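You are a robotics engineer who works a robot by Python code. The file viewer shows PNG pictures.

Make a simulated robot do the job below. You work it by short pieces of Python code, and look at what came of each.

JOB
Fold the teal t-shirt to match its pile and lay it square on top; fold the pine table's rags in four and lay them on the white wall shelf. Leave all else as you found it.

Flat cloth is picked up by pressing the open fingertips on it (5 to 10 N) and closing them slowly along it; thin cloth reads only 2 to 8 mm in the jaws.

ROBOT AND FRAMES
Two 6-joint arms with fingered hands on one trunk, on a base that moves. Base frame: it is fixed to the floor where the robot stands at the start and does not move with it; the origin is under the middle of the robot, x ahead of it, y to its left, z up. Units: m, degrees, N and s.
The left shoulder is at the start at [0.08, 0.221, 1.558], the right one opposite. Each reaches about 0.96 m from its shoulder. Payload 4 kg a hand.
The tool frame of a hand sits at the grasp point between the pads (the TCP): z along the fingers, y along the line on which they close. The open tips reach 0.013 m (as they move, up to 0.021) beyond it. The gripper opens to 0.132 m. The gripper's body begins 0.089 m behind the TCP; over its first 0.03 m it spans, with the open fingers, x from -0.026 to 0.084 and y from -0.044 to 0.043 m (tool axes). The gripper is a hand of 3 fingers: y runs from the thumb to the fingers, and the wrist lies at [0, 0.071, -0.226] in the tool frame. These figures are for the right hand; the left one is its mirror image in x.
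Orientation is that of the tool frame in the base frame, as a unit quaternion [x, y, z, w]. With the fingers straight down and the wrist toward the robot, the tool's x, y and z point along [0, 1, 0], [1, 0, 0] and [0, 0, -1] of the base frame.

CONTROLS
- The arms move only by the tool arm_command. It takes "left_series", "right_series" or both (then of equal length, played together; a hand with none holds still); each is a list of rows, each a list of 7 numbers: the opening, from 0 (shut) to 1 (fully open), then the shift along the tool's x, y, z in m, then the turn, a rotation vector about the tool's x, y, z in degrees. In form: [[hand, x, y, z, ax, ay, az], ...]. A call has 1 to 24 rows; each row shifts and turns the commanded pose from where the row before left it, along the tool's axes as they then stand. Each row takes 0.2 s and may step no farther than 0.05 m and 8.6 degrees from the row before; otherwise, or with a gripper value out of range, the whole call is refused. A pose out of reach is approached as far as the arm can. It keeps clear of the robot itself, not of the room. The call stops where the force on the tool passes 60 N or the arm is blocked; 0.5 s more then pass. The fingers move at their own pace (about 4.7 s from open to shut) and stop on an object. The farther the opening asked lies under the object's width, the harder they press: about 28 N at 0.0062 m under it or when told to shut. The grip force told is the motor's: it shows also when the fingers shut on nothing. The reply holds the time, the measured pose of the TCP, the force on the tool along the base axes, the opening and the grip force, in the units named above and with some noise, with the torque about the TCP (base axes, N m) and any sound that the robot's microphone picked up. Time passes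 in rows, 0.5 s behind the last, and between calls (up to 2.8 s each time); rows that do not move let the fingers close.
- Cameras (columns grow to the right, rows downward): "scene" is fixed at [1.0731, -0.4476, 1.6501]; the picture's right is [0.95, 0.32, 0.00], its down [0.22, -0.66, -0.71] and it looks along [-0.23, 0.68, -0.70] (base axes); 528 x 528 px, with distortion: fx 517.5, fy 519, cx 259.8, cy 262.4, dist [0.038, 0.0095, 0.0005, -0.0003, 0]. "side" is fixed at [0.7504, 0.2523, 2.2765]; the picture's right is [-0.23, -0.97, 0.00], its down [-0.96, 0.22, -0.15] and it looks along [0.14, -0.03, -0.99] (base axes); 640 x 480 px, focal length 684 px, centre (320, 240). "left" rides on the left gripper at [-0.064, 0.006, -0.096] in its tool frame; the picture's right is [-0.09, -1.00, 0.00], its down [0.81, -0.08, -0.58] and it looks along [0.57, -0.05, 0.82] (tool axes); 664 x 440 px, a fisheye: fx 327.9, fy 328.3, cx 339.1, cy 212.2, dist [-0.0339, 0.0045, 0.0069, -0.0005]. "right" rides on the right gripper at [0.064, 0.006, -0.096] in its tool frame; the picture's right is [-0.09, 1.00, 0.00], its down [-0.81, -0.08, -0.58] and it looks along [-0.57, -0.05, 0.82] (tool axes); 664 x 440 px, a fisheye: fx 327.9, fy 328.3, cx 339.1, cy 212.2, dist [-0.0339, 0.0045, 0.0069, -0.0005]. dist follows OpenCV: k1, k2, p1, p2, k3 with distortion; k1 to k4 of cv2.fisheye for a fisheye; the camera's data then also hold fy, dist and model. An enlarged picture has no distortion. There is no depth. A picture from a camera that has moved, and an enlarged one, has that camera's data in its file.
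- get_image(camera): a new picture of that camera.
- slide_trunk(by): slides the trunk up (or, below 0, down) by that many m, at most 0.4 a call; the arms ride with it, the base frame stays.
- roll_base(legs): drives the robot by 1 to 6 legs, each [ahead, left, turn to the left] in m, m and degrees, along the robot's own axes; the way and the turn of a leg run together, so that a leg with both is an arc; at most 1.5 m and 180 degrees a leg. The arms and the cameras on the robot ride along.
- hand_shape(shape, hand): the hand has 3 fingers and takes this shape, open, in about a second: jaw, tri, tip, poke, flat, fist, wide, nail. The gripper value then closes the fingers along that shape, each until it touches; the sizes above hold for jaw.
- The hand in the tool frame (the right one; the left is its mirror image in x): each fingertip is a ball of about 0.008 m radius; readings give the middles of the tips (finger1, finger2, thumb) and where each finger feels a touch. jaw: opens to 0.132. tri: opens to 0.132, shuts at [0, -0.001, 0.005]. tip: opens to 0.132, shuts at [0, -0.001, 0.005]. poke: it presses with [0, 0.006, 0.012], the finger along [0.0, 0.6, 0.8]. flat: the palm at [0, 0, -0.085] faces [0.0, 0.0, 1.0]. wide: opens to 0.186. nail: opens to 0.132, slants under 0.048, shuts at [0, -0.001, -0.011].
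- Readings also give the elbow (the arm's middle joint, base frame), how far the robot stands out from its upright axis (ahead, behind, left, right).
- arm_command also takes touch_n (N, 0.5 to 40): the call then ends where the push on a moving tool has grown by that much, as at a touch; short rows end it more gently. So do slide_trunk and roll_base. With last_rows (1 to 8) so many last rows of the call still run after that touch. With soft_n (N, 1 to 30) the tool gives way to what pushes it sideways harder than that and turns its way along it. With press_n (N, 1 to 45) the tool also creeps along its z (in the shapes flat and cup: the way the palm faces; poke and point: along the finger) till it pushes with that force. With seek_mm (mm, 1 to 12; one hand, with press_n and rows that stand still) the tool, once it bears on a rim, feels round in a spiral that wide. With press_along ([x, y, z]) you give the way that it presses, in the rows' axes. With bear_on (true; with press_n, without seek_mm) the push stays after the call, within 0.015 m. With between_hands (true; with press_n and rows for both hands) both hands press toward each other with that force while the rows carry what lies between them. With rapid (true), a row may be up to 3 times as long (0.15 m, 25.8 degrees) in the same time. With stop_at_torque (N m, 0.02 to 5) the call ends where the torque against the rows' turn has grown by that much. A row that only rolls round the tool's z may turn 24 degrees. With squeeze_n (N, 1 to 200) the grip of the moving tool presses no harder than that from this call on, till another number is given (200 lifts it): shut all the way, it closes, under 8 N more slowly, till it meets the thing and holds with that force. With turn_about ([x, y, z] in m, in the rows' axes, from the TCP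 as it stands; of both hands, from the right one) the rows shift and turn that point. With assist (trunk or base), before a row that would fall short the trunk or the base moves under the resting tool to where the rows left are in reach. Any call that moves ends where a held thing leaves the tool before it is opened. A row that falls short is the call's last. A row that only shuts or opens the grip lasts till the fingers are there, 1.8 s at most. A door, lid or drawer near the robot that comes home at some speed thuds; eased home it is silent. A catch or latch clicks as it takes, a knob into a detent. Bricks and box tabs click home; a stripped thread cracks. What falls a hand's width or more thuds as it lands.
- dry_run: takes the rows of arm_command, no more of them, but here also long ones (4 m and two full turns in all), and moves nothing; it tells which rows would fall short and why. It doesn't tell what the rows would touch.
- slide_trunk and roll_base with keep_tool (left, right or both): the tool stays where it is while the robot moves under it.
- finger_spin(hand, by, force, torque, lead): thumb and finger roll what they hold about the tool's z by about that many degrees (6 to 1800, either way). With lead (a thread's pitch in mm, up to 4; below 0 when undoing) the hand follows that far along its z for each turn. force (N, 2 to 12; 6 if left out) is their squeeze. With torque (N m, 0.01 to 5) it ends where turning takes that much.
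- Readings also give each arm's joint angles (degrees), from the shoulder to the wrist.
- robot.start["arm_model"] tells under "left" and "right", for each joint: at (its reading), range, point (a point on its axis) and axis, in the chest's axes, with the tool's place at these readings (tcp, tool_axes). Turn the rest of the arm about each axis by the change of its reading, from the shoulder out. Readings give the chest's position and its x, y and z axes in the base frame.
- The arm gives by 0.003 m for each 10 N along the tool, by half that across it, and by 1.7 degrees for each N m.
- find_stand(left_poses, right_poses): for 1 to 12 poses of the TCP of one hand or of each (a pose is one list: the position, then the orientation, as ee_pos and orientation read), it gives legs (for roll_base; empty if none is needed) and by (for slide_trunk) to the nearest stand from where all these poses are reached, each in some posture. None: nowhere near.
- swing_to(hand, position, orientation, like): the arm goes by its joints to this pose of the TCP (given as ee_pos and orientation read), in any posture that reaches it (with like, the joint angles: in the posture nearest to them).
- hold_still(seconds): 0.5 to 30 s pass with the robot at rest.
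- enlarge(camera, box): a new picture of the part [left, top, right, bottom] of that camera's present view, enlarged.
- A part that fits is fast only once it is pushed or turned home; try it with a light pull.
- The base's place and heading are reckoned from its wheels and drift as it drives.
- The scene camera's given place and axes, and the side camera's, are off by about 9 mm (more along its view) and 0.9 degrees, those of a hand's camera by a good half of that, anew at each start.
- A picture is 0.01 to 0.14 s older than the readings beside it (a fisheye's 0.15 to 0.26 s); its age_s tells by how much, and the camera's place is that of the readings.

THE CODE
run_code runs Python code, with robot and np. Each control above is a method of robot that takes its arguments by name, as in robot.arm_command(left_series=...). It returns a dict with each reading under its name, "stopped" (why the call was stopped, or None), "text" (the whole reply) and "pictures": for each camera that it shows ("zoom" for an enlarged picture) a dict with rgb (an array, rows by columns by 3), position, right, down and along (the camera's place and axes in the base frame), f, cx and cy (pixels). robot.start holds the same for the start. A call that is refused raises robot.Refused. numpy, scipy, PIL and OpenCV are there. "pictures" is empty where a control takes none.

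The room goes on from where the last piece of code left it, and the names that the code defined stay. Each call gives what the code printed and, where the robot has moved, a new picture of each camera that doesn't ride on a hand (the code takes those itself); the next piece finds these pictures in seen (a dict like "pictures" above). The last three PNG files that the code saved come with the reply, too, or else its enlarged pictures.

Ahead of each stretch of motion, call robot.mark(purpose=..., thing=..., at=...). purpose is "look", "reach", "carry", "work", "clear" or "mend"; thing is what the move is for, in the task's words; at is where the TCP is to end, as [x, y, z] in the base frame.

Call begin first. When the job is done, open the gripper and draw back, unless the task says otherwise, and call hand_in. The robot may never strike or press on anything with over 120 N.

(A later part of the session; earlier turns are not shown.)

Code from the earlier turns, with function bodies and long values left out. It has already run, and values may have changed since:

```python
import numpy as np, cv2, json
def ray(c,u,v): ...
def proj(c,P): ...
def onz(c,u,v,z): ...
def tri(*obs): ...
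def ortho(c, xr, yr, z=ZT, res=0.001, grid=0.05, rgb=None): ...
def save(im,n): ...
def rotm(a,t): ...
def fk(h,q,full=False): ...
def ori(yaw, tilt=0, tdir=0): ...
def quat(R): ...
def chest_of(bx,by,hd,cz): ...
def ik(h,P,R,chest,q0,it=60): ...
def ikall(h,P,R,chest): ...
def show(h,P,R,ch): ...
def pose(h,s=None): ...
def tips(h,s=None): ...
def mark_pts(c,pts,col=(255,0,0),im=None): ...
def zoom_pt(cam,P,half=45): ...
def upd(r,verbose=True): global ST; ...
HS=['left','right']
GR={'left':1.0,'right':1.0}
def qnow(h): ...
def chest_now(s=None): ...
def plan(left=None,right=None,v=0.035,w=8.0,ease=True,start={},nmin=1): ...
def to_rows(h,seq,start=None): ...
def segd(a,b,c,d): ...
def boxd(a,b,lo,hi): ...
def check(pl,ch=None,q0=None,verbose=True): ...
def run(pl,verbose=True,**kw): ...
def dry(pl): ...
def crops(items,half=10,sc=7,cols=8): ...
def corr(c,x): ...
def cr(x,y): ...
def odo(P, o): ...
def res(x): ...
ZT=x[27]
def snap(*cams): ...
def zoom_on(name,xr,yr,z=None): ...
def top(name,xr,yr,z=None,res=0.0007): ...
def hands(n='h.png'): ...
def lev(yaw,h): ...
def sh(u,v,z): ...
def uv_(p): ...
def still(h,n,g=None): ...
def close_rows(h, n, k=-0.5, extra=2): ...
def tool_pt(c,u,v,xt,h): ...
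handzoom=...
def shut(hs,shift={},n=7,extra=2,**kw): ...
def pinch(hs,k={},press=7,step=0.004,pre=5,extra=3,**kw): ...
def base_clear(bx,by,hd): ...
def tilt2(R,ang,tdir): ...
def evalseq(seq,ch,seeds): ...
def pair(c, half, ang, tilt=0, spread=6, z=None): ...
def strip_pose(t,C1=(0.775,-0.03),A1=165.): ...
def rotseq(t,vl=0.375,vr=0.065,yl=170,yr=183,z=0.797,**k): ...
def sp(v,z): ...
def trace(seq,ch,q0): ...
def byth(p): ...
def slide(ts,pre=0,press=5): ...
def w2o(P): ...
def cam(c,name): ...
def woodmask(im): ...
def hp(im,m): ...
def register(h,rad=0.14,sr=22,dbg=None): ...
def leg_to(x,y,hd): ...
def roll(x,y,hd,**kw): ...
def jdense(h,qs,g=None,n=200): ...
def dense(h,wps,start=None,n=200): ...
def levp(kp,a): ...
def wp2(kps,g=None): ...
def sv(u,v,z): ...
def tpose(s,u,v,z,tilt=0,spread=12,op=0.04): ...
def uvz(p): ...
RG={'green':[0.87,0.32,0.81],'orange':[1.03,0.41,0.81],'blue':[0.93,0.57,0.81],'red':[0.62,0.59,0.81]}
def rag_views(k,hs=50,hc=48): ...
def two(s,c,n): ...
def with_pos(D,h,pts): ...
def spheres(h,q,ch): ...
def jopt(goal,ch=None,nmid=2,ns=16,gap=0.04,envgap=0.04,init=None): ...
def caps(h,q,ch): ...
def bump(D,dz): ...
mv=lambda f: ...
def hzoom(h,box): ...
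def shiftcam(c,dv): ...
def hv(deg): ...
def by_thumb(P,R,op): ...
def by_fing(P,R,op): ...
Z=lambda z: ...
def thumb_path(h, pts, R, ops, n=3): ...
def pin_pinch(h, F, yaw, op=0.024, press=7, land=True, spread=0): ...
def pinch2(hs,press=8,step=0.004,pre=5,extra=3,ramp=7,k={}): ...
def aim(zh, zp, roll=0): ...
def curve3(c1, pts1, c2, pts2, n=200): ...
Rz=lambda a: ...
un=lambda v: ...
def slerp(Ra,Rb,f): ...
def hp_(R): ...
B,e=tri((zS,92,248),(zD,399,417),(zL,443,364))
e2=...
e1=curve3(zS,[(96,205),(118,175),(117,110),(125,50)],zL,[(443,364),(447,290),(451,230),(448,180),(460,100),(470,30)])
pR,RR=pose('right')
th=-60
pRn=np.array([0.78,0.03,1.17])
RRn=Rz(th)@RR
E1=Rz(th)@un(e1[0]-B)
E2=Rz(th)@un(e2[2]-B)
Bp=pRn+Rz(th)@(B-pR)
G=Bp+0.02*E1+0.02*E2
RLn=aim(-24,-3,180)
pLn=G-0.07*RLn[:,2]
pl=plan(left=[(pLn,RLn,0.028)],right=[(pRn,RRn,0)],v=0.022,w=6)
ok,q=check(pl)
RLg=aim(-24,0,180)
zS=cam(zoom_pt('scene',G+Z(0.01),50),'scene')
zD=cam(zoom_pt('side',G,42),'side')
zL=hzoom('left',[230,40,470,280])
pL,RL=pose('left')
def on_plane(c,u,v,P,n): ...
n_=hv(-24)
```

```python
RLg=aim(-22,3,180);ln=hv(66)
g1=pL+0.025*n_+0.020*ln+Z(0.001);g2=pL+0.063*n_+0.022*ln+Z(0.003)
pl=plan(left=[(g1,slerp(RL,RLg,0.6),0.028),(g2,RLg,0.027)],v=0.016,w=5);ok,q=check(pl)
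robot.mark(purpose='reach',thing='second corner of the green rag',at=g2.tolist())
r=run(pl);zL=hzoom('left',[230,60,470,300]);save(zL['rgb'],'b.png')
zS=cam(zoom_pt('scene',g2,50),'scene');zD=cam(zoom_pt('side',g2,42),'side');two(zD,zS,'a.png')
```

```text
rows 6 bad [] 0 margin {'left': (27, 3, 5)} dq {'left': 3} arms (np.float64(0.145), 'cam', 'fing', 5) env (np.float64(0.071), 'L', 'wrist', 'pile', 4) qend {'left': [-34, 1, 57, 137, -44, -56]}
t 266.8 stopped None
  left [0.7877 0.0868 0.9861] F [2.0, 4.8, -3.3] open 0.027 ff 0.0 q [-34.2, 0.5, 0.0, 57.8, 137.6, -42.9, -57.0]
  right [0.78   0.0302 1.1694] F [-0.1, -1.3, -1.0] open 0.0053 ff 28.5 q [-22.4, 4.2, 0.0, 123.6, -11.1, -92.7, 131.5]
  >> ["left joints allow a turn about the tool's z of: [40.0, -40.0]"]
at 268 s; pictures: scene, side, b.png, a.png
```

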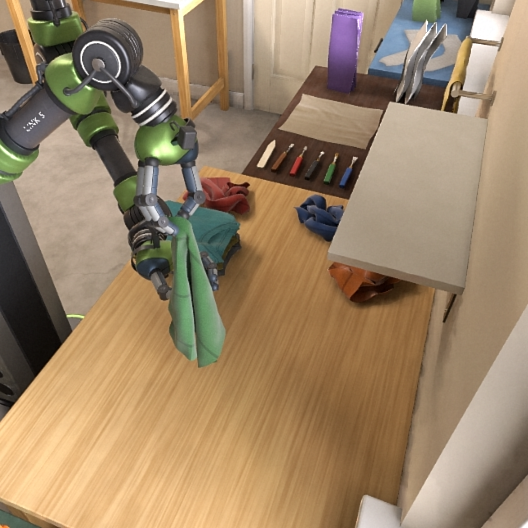

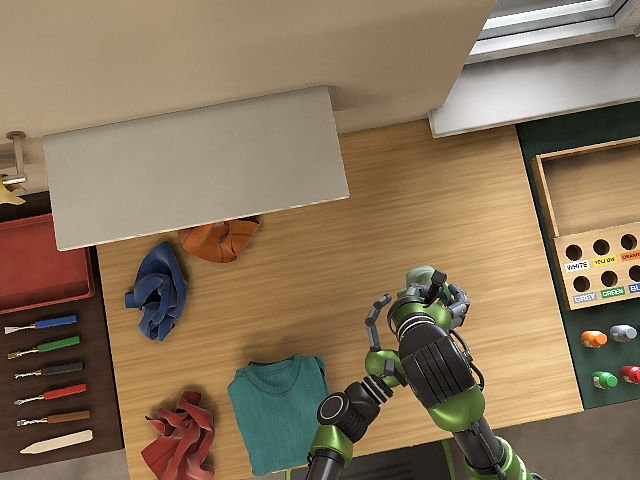

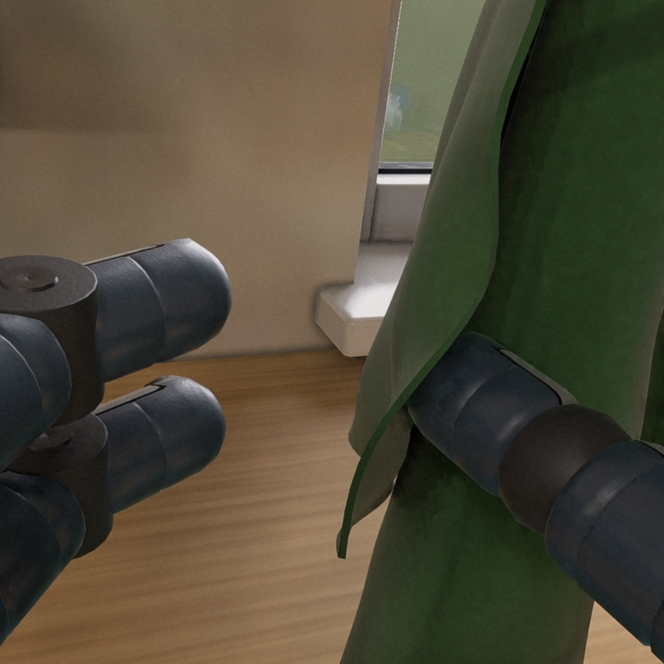

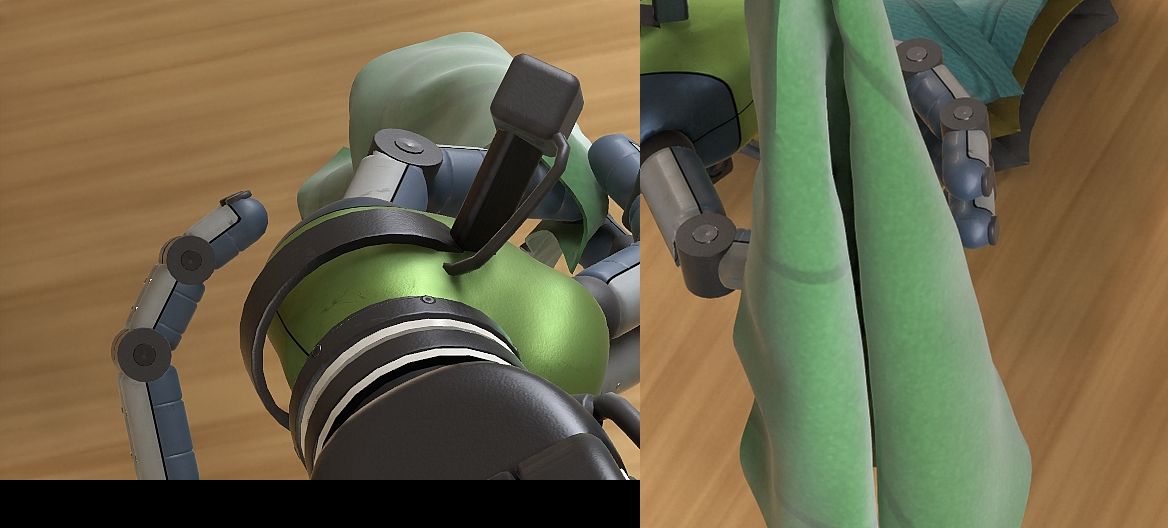

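```python
c0=pL+RL@np.array([-0.064,0.006,-0.096]);p1,R1=pose('left')
def tri_r(o1,d1,o2,d2):
    A=np.zeros((3,3));b=np.zeros(3)
    for o,d in((o1,un(d1)),(o2,un(d2))):M=np.eye(3)-np.outer(d,d);A+=M;b+=M@o
    P=np.linalg.solve(A,b);d=un(d1);return P,np.linalg.norm((P-o1)-d*((P-o1)@d))
for X,uv in(([0.7664,0.0777,1.0108],(488,280)),([0.7714,0.0888,0.9804],(352,490)),([0.771,0.088,0.988],(365,450))):
    P,e=tri_r(c0,np.array(X)-c0,*ray(zL,*uv));print(P,round(e,4),R1.T@(P-p1))
for dz in(-0.02,-0.015,-0.01,-0.005): print(dz,R1.T@(on_plane(zL,342,557,p1+dz*R1[:,2],R1[:,2])-p1))
```

```text
[0.7702 0.0756 1.011 ] 0.0014 [-0.0255 -0.0169 -0.0108]
[0.776  0.0865 0.9786] 0.0009 [ 0.007  -0.0046 -0.0112]
[0.7735 0.0866 0.9872] 0.0006 [-0.0018 -0.0054 -0.0131]
-0.02 [ 0.0107 -0.004  -0.02  ]
-0.015 [ 0.0155 -0.0048 -0.015 ]
-0.01 [ 0.0203 -0.0056 -0.01  ]
-0.005 [ 0.0252 -0.0065 -0.005 ]
at 268 s; pictures: none, as the robot has not moved
```

```python
g=GR['left'];d=np.array([0,-0.004,0.008])
rows=[[g*0.85]+(d/2).tolist()+[0,0,0],[g*0.65]+(d/2).tolist()+[0,0,0],[g*0.4,0,0,0,0,0,0],[g*0.2,0,0,0,0,0,0],[0,0,0,0,0,0,0],[0,0,0,0,0,0,0]]
r=upd(robot.arm_command(left_series=rows));GR['left']=0.;print(r['left_fingertips'])
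zL=hzoom('left',[230,60,470,300]);save(zL['rgb'],'b.png')
```

```text
t 270.2 stopped None
  left [0.793  0.0799 0.9861] F [1.4, 4.4, -1.0] open 0.0091 ff 28.5 q [-34.7, 1.8, 0.0, 56.3, 138.2, -42.7, -57.5]
  right [0.7799 0.0302 1.1692] F [0.0, -1.7, -1.3] open 0.0053 ff 28.2 q [-22.4, 4.2, 0.0, 123.6, -11.1, -92.7, 131.5]
[[-0.0115, 0.0055, 0.0021], [0.0124, 0.0044, 0.0024], [0.0006, -0.0052, -0.0009]]
at 271 s; pictures: scene, side, b.png
```

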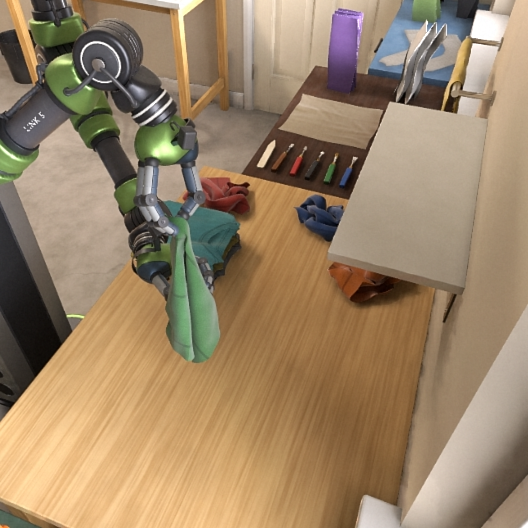

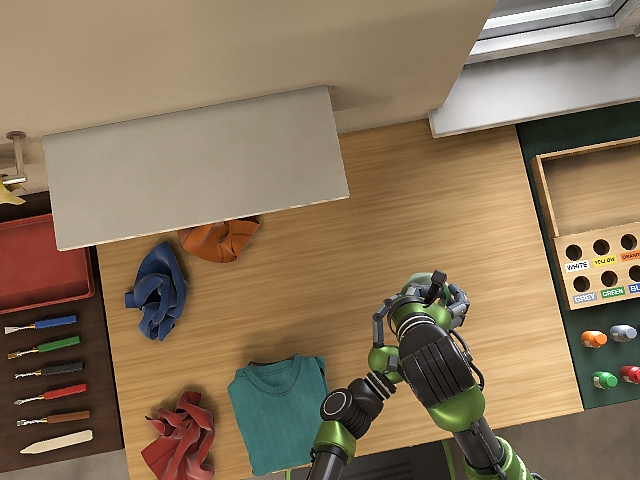

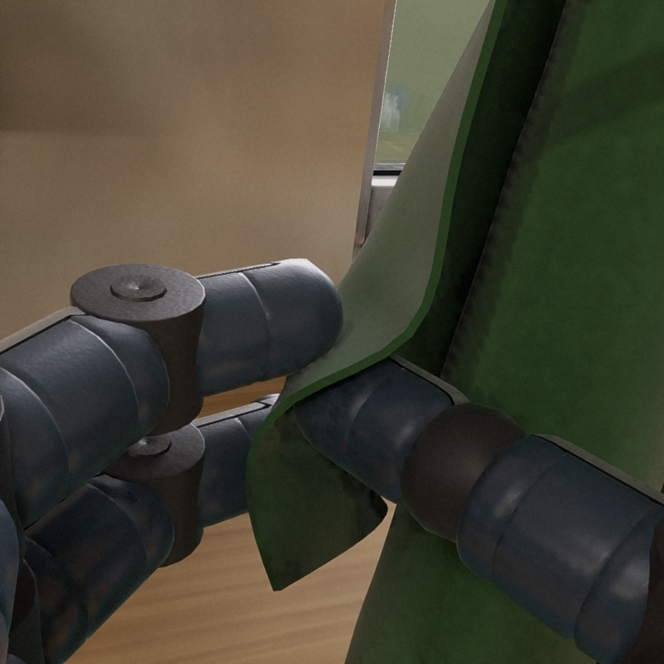

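```python
def hold(h,tilt,lean=15,yaw=0): return Rz(yaw)@tilt2(ori(0,lean,-90 if h=='left' else 90),tilt,0)
def spread_plan(c,dist,tilt,yaw=0,n=5,v=0.03,w=7.5,lean=15,dip=0):
    pL,RL=pose('left');pR,RR=pose('right');c0=(pL+pR)/2;d0=pL-pR;d1=hv(90+yaw);ax=np.cross(un(d0),d1);an=np.arctan2(np.linalg.norm(ax),un(d0)@d1);L=[];R=[]
    for i in range(1,n+1):
        f=i/n;m=c0+(np.array(c)-c0)*f;d=rotm(un(ax),an*f)@un(d0)*(np.linalg.norm(d0)*(1-f)+dist*f-dip*np.sin(np.pi*f))
        L.append((m+d/2,slerp(RL,hold('left',tilt,lean,yaw),f),0));R.append((m-d/2,slerp(RR,hold('right',tilt,lean,yaw),f),0))
    return plan(left=L,right=R,v=v,w=w)
for tilt in(50,58):
    pl=spread_plan([0.69,0.03,1.035],0.192,tilt,dip=0.012);ok,q=check(pl)
```

```text
rows 19 bad [] 0 margin {'left': (26, 4, 18), 'right': (15, 2, 7)} dq {'left': 13, 'right': 11} arms (np.float64(0.074), 'cam', 'cam', 15) env (np.float64(0.077), 'L', 'wrist', 'pile', 0) qend {'left': [-45, -9, 113, 2, -89, 35], 'right': [23, -21, 122, 14, -98, -31]}
rows 19 bad [] 0 margin {'left': (30, 3, 0), 'right': (15, 2, 7)} dq {'left': 13, 'right': 11} arms (np.float64(0.071), 'cam', 'cam', 14) env (np.float64(0.076), 'L', 'wrist', 'pile', 0) qend {'left': [-49, -12, 112, -5, -80, 37], 'right': [25, -25, 122, 18, -87, -36]}
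at 271 s; pictures: none, as the robot has not moved
```

```python
pl=spread_plan([0.69,0.03,1.035],0.192,48,dip=0.012);ok,q=check(pl)
robot.mark(purpose='work',thing='green rag: spread it',at=[0.69,0.126,1.035])
r=run(pl);upd(robot.hold_still(seconds=0.5),False)
zS=cam(zoom_pt('scene',[0.7,0.03,0.93],100),'scene');zD=cam(zoom_pt('side',[0.7,0.03,1.0],80),'side');two(zD,zS,'a.png');p=hands('b.png')
```

```text
rows 19 bad [] 0 margin {'left': (24, 4, 18), 'right': (15, 2, 6)} dq {'left': 13, 'right': 10} arms (np.float64(0.074), 'cam', 'cam', 15) env (np.float64(0.077), 'L', 'wrist', 'pile', 0) qend {'left': [-44, -8, 113, 3, -91, 34], 'right': [22, -20, 122, 13, -100, -30]}
t 275.6 stopped None
  left [0.69   0.1262 1.0348] F [0.6, 2.9, -1.6] open 0.0076 ff 28.0 q [-44.6, -8.7, 0.0, 113.0, 3.2, -91.0, 34.9]
  right [ 0.6903 -0.066   1.0354] F [1.3, 0.8, -0.8] open 0.0046 ff 28.4 q [22.1, -20.2, 0.0, 122.7, 13.6, -99.8, -30.0]
  >> ["left joints allow a turn about the tool's z of: [220.0, -120.0]", "right joints allow a turn about the tool's z of: [140.0, -120.0]"]
at 277 s; pictures: scene, side, a.png, b.png
```

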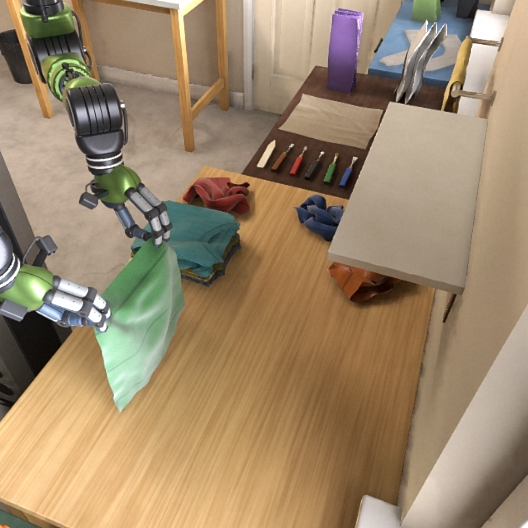

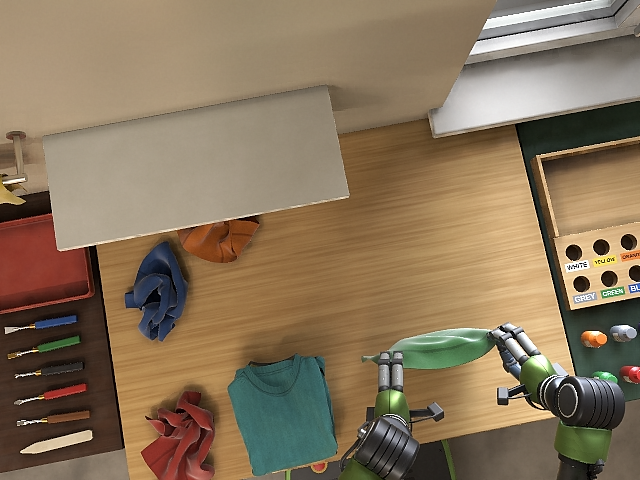

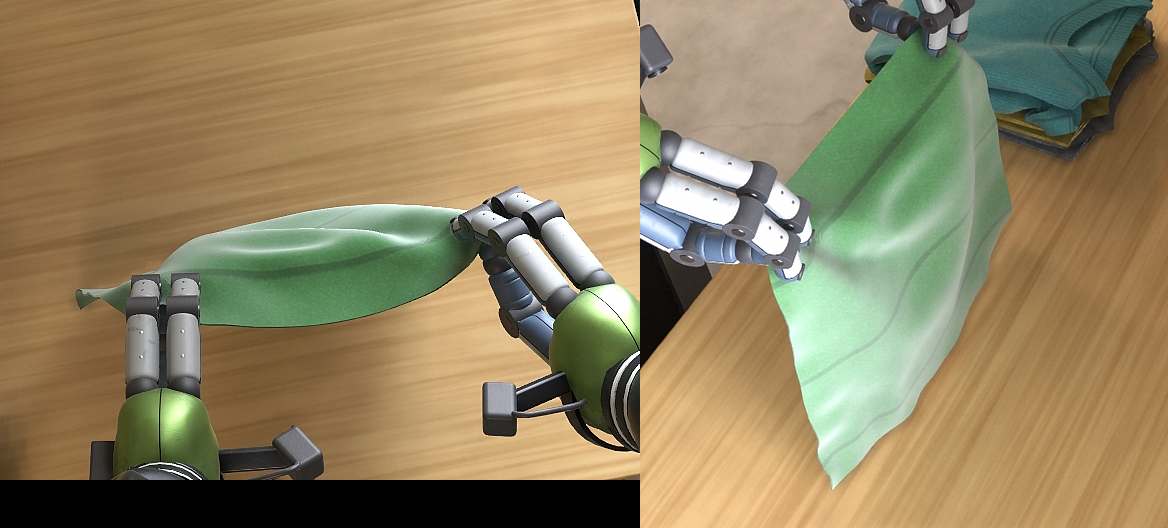

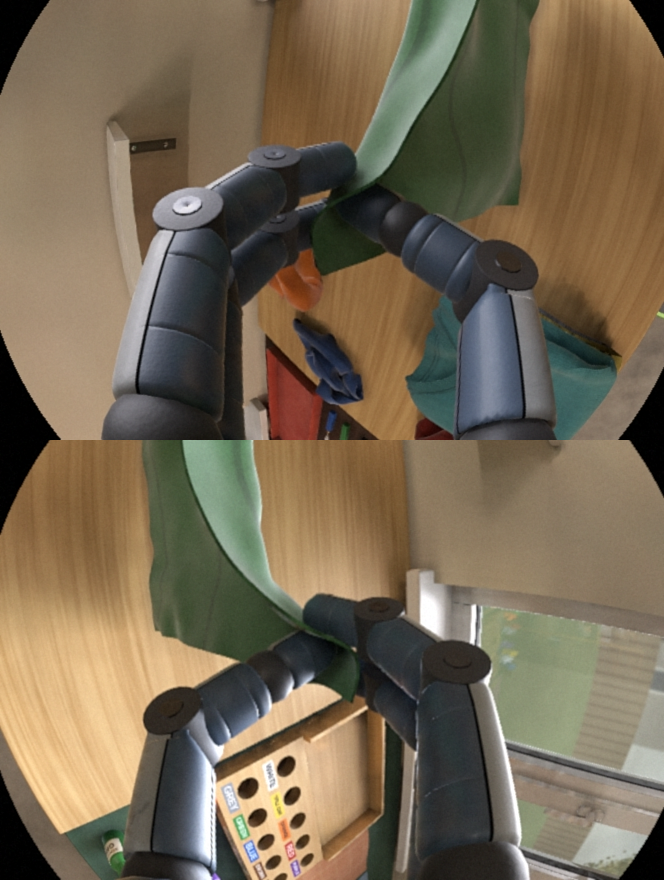

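```python
bR,e=tri((zS,193,489),(p['right'],154,190));print(bR,e)
bL,e=tri((zD,80,308),(p['left'],519,205));print(bL,e,np.linalg.norm(bR-bL))
for h,uv in(('left',(319,275)),('right',(353,263))):
    P,R=pose(h)
    for y in(0,-0.004): print(h,R.T@(on_plane(p[h],*uv,P+y*R[:,1],un(R[:,0]*(-1 if h=='left' else 1)*0+R[:,1]))-P))
    o,d=ray(p[h],*uv);print([ (R.T@(o+t*d-P)).round(3).tolist() for t in(0.10,0.11,0.12,0.13)])
print(tri((zD,108,290),(p['left'],319,275)))
```

```text
[ 0.6874 -0.0904  0.8033] [0.0015, 0.0015]
[0.6868 0.1654 0.7938] [0.0002, 0.0002] 0.2560251418741678
left [2.3663 0.     2.2421]
left [ 3.3296 -0.004   3.1702]
[[0.009, 0.01, -0.029], [0.016, 0.01, -0.022], [0.023, 0.01, -0.015], [0.031, 0.01, -0.008]]
right [-0.7403 -0.      0.7215]
right [-0.9776 -0.004   0.9633]
[[-0.004, 0.012, -0.029], [-0.011, 0.012, -0.022], [-0.018, 0.012, -0.014], [-0.025, 0.012, -0.007]]
(array([0.7038, 0.1619, 1.036 ]), [0.0017, 0.0017])
at 277 s; pictures: none, as the robot has not moved
```

```python
def both(kps,yc=0.03,lean=15):
    # kps: (x,z,dist,tilt[,open])
    return {h:[(np.array([k[0],yc+s*k[2]/2,k[1]]),hold(h,k[3],lean),k[4] if len(k)>4 else 0) for k in kps] for h,s in(('left',1),('right',-1))}
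pl=plan(**both([(0.712,1.014,0.196,48),(0.752,0.982,0.198,48),(0.80,0.935,0.198,48),(0.838,0.893,0.198,50)]),v=0.02);ok,q=check(pl)
robot.mark(purpose='work',thing='green rag: first fold',at=[0.838,0.129,0.893])
r=run(pl)
zS=cam(zoom_pt('scene',[0.77,0.03,0.82],90),'scene');zD=cam(zoom_pt('side',[0.77,0.03,0.82],80),'side');two(zD,zS,'a.png');p=hands('b.png')
```

```text
rows 12 bad [] 0 margin {'left': (25, 4, 0), 'right': (16, 4, 0)} dq {'left': 6, 'right': 5} arms (np.float64(0.081), 'cam', 'cam', 0) env (np.float64(0.098), 'L', 'fing', 'pile', 11) qend {'left': [-31, 11, 65, 6, -63, 18], 'right': [14, 3, 76, 14, -74, -28]}
t 280.1 stopped None
  left [0.8374 0.1278 0.893 ] F [0.5, 3.0, -1.2] open 0.0076 ff 28.2 q [-31.1, 10.5, 0.0, 66.9, 5.8, -63.8, 18.3]
  right [ 0.8377 -0.0692  0.8929] F [1.1, 0.9, -1.6] open 0.0046 ff 28.2 q [14.4, 2.3, 0.0, 77.2, 13.7, -74.0, -28.3]
  >> ["left joints allow a turn about the tool's z of: [200.0, -130.0]", "right joints allow a turn about the tool's z of: [210.0, -110.0]"]
at 280 s; pictures: scene, side, a.png, b.png
```

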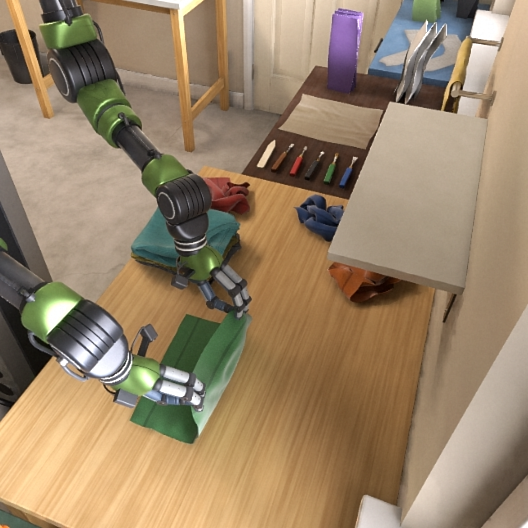

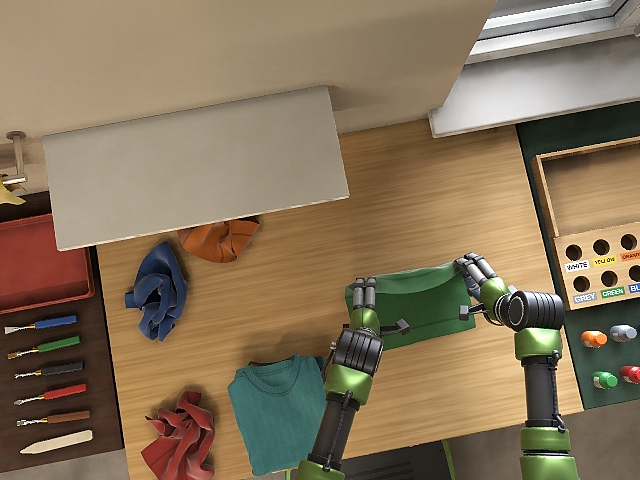

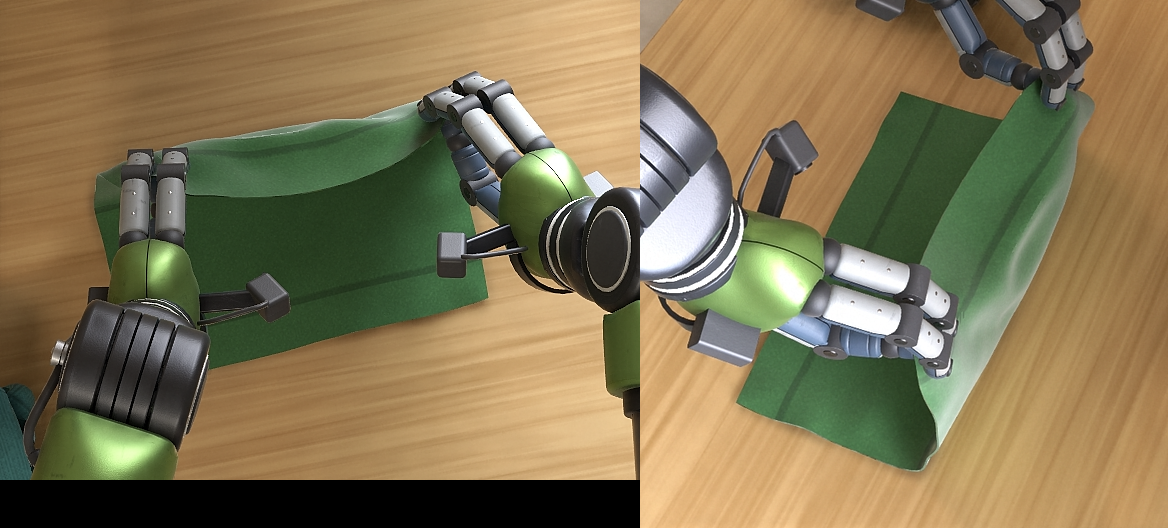

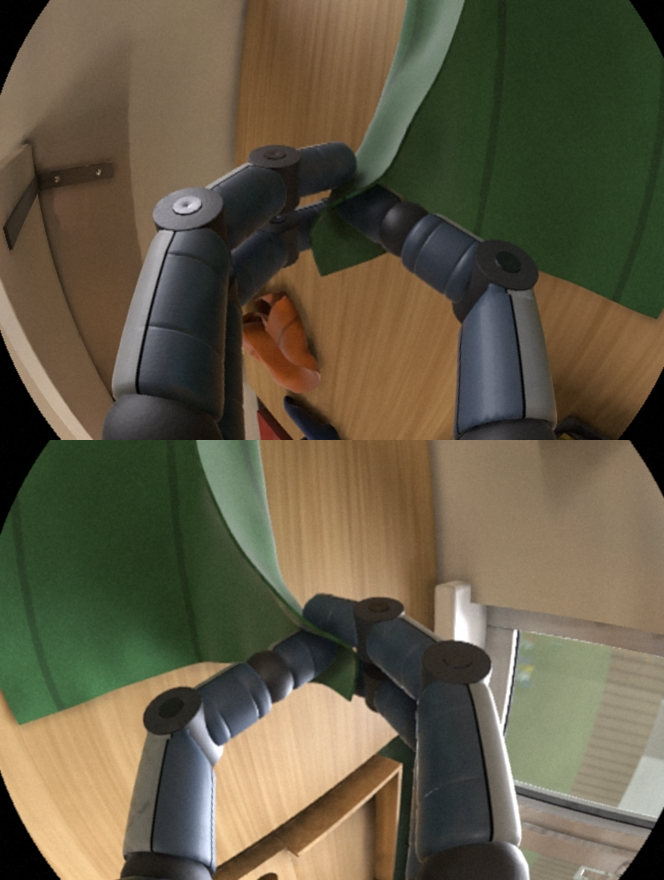

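```python
zc=ZT+0.002
print('L',onz(zS,262,92,zc),onz(p['left'],657,318,zc));print('R',onz(zS,97,403,zc),onz(zD,488,297,zc),onz(p['right'],19,283,zc))
print('far',onz(zS,357,120,zc),onz(zS,275,468,zc),onz(zD,95,210,zc))
z=handzoom('b.png',box=[230,90,470,330])
```

```text
L [0.7024 0.169  0.7839] [0.6999 0.1679 0.7839]
R [ 0.7087 -0.0903  0.7839] [ 0.7068 -0.0903  0.7839] [ 0.708  -0.0914  0.7839]
far [0.7779 0.1681 0.7839] [ 0.8302 -0.0927  0.7839] [0.8295 0.1714 0.7839]
at 280 s; pictures: b.png
```

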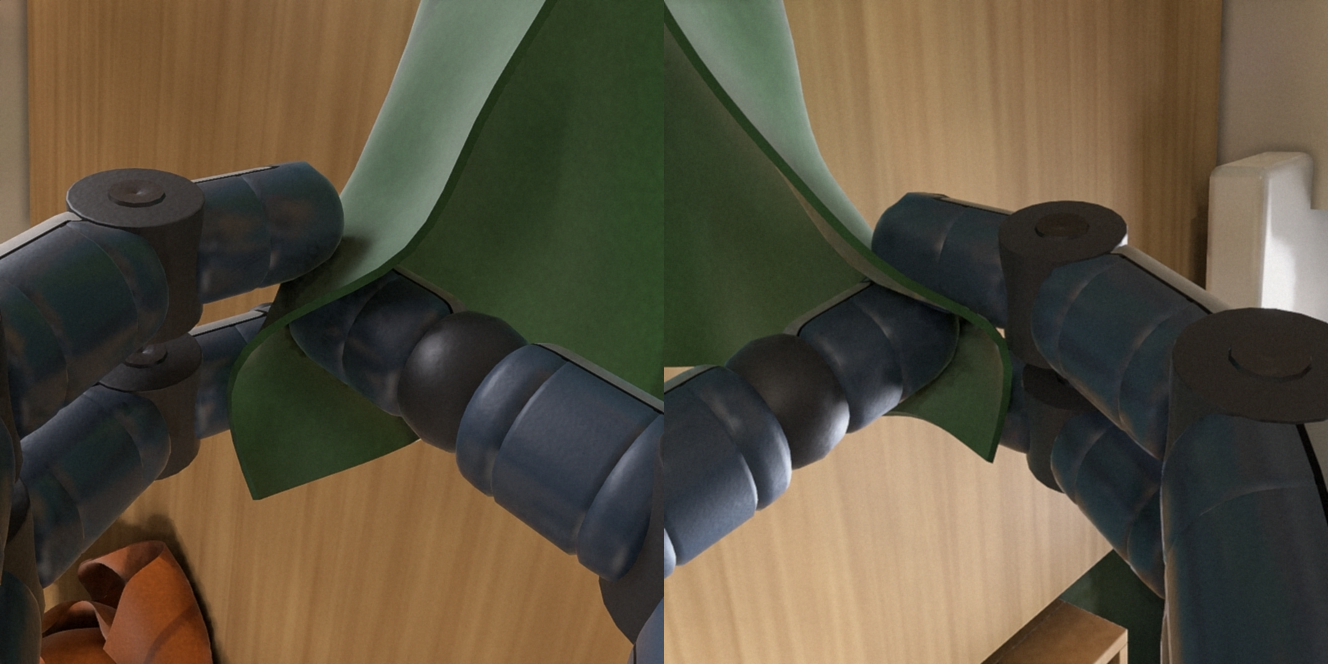

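```python
def arc_to(tL,tR,tilt,mid=((0.33,0.2),(0.7,0.58)),v=0.018,lean=15,yaw=0):
    W={}
    for h,t in(('left',tL),('right',tR)):
        P,R=pose(h);t=np.array(t,float);Rn=hold(h,tilt,lean,yaw)
        W[h]=[(np.r_[P[:2]+(t-P)[:2]*a,P[2]+(t-P)[2]*b],slerp(R,Rn,a),0) for a,b in mid]+[(t,Rn,0)]
    return plan(**W,v=v)
pl=arc_to([0.723,0.1365,ZT+0.029],[0.735,-0.0675,ZT+0.029],40);ok,q=check(pl)
robot.mark(purpose='work',thing='green rag: first fold',at=[0.723,0.1365,ZT+0.029])
r=run(pl)
zS=cam(zoom_pt('scene',[0.77,0.03,0.80],85),'scene');zD=cam(zoom_pt('side',[0.77,0.03,0.80],75),'side');two(zD,zS,'a.png');z=handzoom('b.png',box=[200,60,500,360])
```

```text
rows 10 bad [] 0 margin {'left': (49, 4, 3), 'right': (39, 4, 2)} dq {'left': 1, 'right': 2} arms (np.float64(0.085), 'cam', 'cam', 0) env (np.float64(0.049), 'L', 'palm', 'pile', 9) qend {'left': [-36, 4, 63, 11, -62, 22], 'right': [17, -3, 72, 11, -73, -31]}
t 282.6 stopped None
  left [0.7232 0.137  0.8105] F [1.2, 2.3, 0.2] open 0.0072 ff 28.2 q [-36.5, 3.5, 0.0, 64.0, 11.0, -61.7, 22.2]
  right [ 0.7346 -0.0678  0.8107] F [1.2, 0.9, -0.9] open 0.0046 ff 27.6 q [17.3, -3.6, 0.0, 72.1, 11.0, -73.2, -30.7]
  >> ["left joints allow a turn about the tool's z of: [210.0, -120.0]", "right joints allow a turn about the tool's z of: [210.0, -110.0]"]
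at 283 s; pictures: scene, side, a.png, b.png
```

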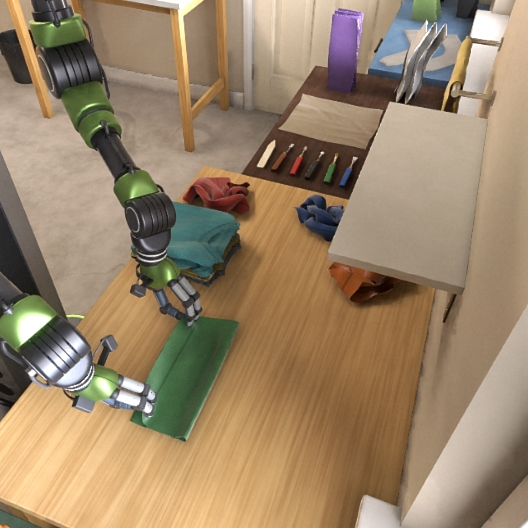

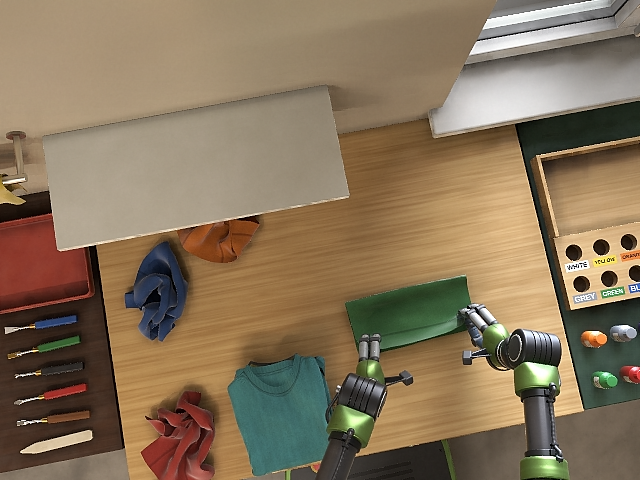

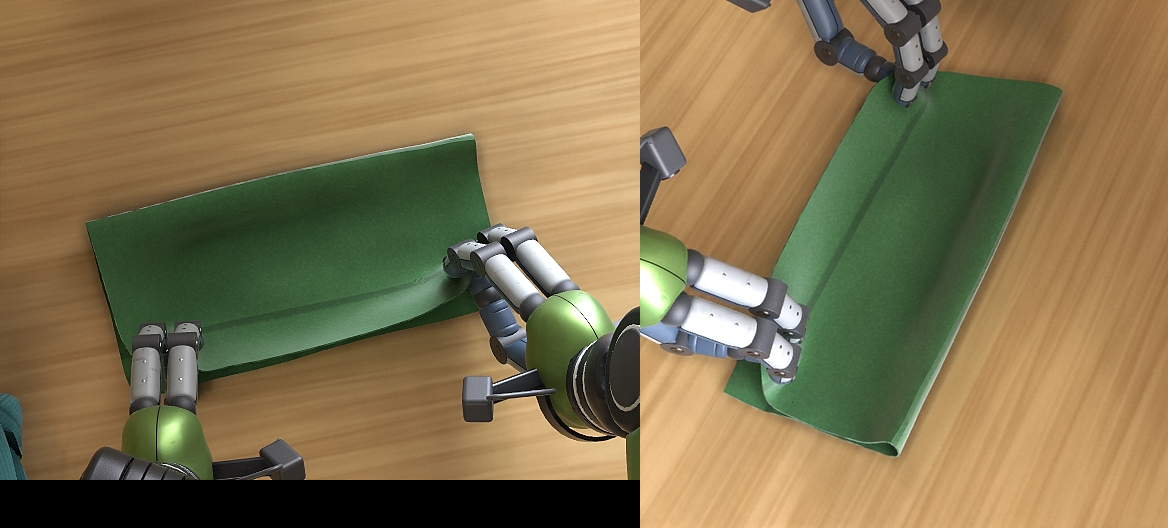

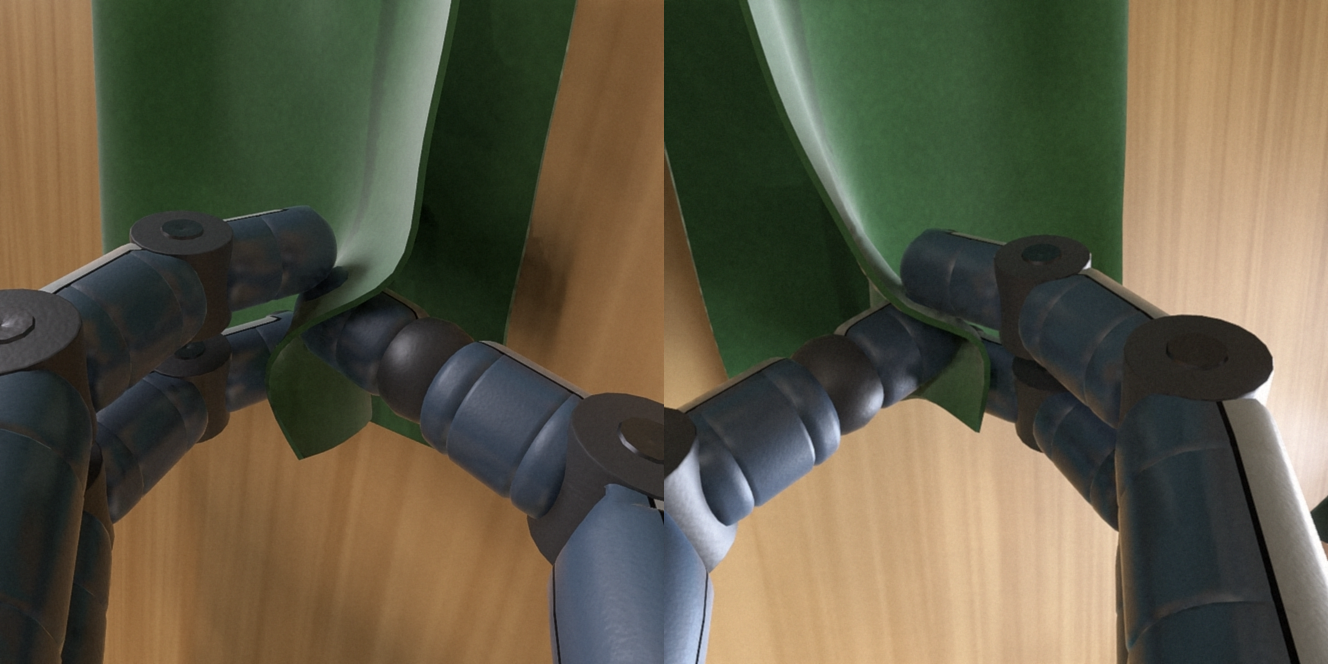

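```python
print(onz(zD,88,222,ZT+0.006),onz(zD,472,134,ZT+0.006),onz(zD,280,172,ZT+0.006),onz(zS,421,90,ZT+0.008),onz(zS,258,452,ZT+0.005))
print('near',onz(zS,85,392,zc),onz(zD,330,345,zc),onz(zD,128,388,zc))
print('top edge mid',tri((zD,330,333),(zS,180,180)))
```

```text
[0.8198 0.1726 0.7879] [ 0.8208 -0.0953  0.7879] [0.8243 0.0381 0.7879] [0.8184 0.1802 0.7899] [ 0.8209 -0.0915  0.7869]
near [ 0.7089 -0.0897  0.7839] [0.7041 0.0323 0.7839] [0.7061 0.1712 0.7839]
top edge mid (array([0.7134, 0.0371, 0.8286]), [0.0002, 0.0002])
at 283 s; pictures: none, as the robot has not moved
```

```python
z1=cam(zoom_pt('scene',[0.78,-0.07,0.79],36),'scene');z2=cam(zoom_pt('side',[0.78,0.03,0.79],40),'side');two(z2,z1,'a.png')
```

```text
at 283 s; pictures: a.png
```

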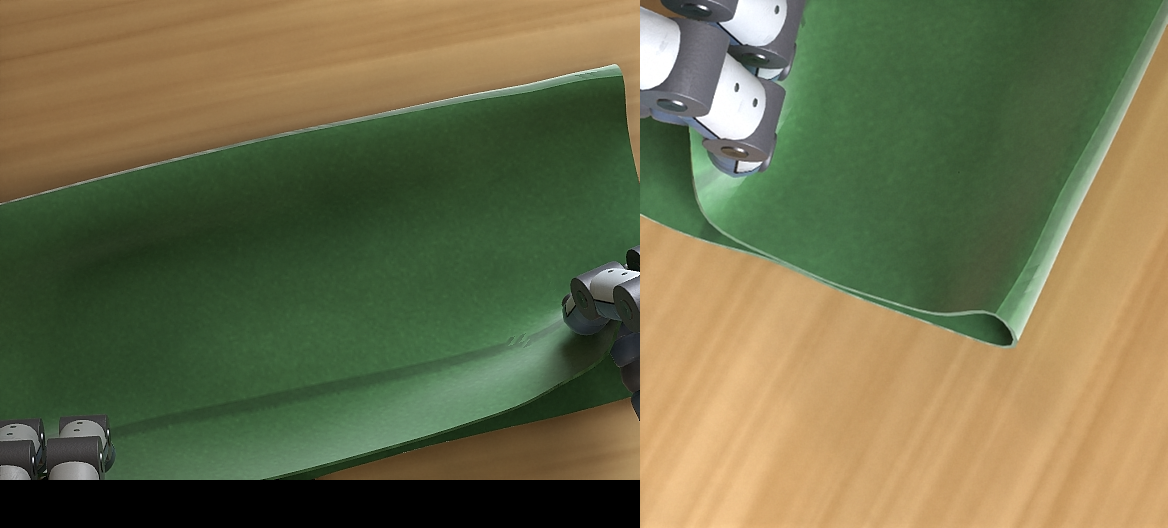

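```python
pts=[(376,340),(366,320),(345,311),(300,314),(250,303),(170,277),(100,245),(70,225),(55,195),(50,150),(50,128)]
ys=[-0.091]*7+[-0.090,-0.089,-0.088,-0.087]
X=np.array([on_plane(z1,u,v,[0,y,0],np.array([0,1.,0])) for (u,v),y in zip(pts,ys)]);print(X.round(4));print(np.cumsum(np.linalg.norm(np.diff(X,axis=0),axis=1)))
o,d=ray(z['right'],980-664,432);print([(o+t*d).round(4) for t in(0.11,0.115,0.12,0.125)])
```

```text
[[ 0.821  -0.091   0.7839]
 [ 0.8193 -0.091   0.7933]
 [ 0.8139 -0.091   0.7943]
 [ 0.8008 -0.091   0.7839]
 [ 0.787  -0.091   0.7805]
 [ 0.7653 -0.091   0.7797]
 [ 0.7469 -0.091   0.7843]
 [ 0.7386 -0.09    0.7875]
 [ 0.7359 -0.089   0.7992]
 [ 0.7377 -0.088   0.8208]
 [ 0.7387 -0.087   0.8303]]
[0.0095 0.015  0.0316 0.0459 0.0676 0.0866 0.0955 0.1076 0.1292 0.1389]
[array([ 0.7309, -0.084 ,  0.8309]), array([ 0.7336, -0.0865,  0.8275]), array([ 0.7362, -0.089 ,  0.824 ]), array([ 0.7389, -0.0914,  0.8206])]
at 283 s; pictures: none, as the robot has not moved
```

```python
print(RG)
for k,n in(('red','a.png'),('blue','b.png'),('orange','c.png')):
    s_,c_=rag_views(k);two(s_,c_,n);globals()['V_'+k]=(s_,c_)
```

```text
{'green': [0.87, 0.32, 0.81], 'orange': [1.03, 0.41, 0.81], 'blue': [0.93, 0.57, 0.81], 'red': [0.62, 0.59, 0.81]}
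at 283 s; pictures: a.png, b.png, c.png
```

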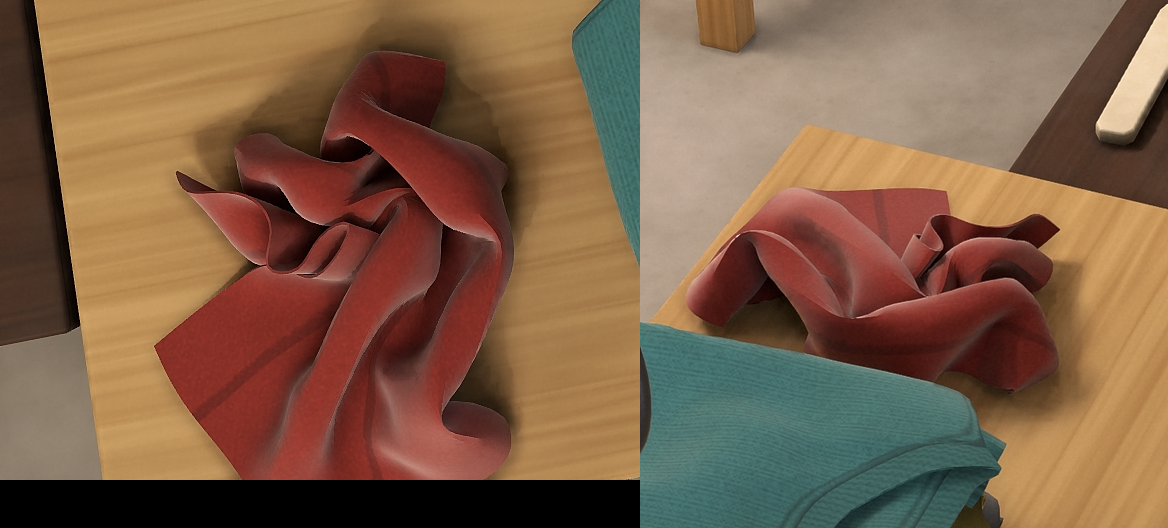

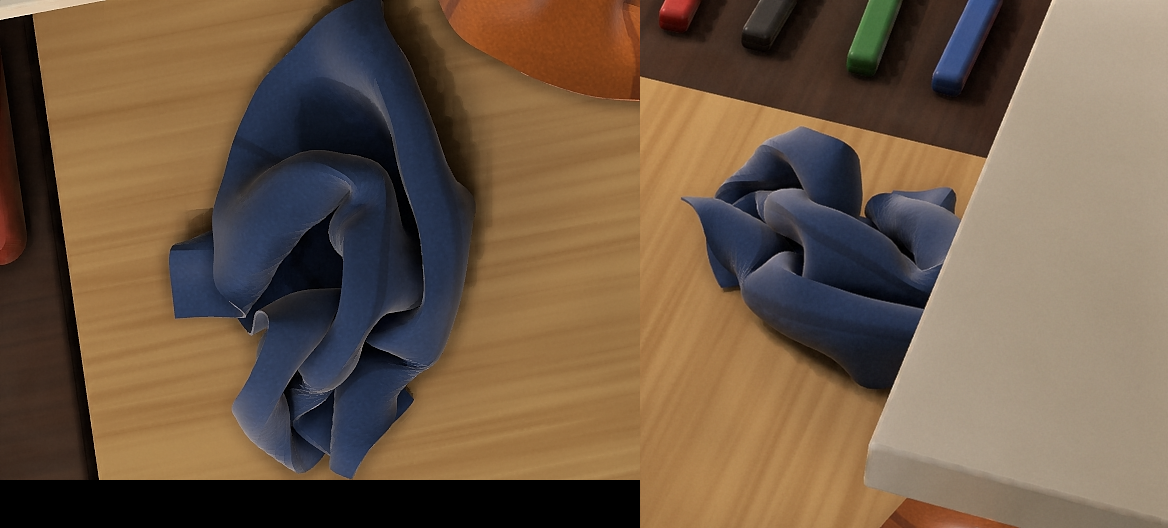

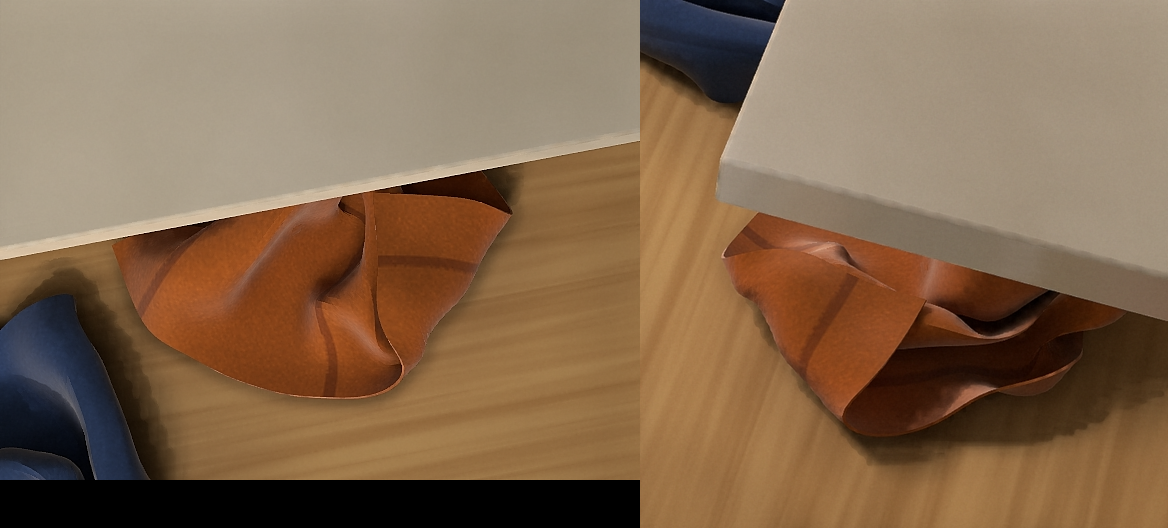

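```python
def release_back(hs=HS,op=0.02,back=0.035,up=0.012,yaw=0):
    pl={}
    for h in hs:
        P,R=pose(h);g=op/0.132;b=-hv(yaw)
        pl[h]=[(P+Z(0.002),R,g*0.5),(P+Z(0.004),R,g),(P+Z(0.005)+b*0.003,R,g),(P+Z(0.006)+b*0.012,R,g),(P+Z(up*0.7)+b*back*0.7,R,g),(P+Z(up+0.006)+b*back,R,g)]
    return pl
pl=release_back();check(pl)
robot.mark(purpose='clear',thing='green rag',at=pl['left'][-1][0].tolist())
r=run(pl)
zS=cam(zoom_pt('scene',[0.77,0.03,0.80],85),'scene');zD=cam(zoom_pt('side',[0.77,0.03,0.80],75),'side');two(zD,zS,'a.png');z=handzoom('b.png',box=[200,60,500,360])
```

```text
rows 6 bad [] 0 margin {'left': (50, 4, 5), 'right': (38, 4, 5)} dq {'left': 4, 'right': 4} arms (np.float64(0.092), 'cam', 'cam', 0) env (np.float64(0.05), 'L', 'palm', 'pile', 0) qend {'left': [-40, -2, 73, 10, -65, 26], 'right': [19, -9, 81, 11, -77, -32]}
t 284.3 stopped None
  left [0.6885 0.1371 0.8289] F [0.9, 1.7, -0.4] open 0.0213 ff 0.1 q [-39.9, -2.4, 0.0, 74.1, 10.3, -65.4, 26.6]
  right [ 0.7001 -0.068   0.8285] F [1.4, 0.7, -1.2] open 0.0201 ff 0.0 q [19.4, -9.8, 0.0, 81.5, 10.6, -76.7, -32.1]
  >> ["left joints allow a turn about the tool's z of: [220.0, -110.0]", "right joints allow a turn about the tool's z of: [220.0, -110.0]"]
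at 284 s; pictures: scene, side, a.png, b.png
```

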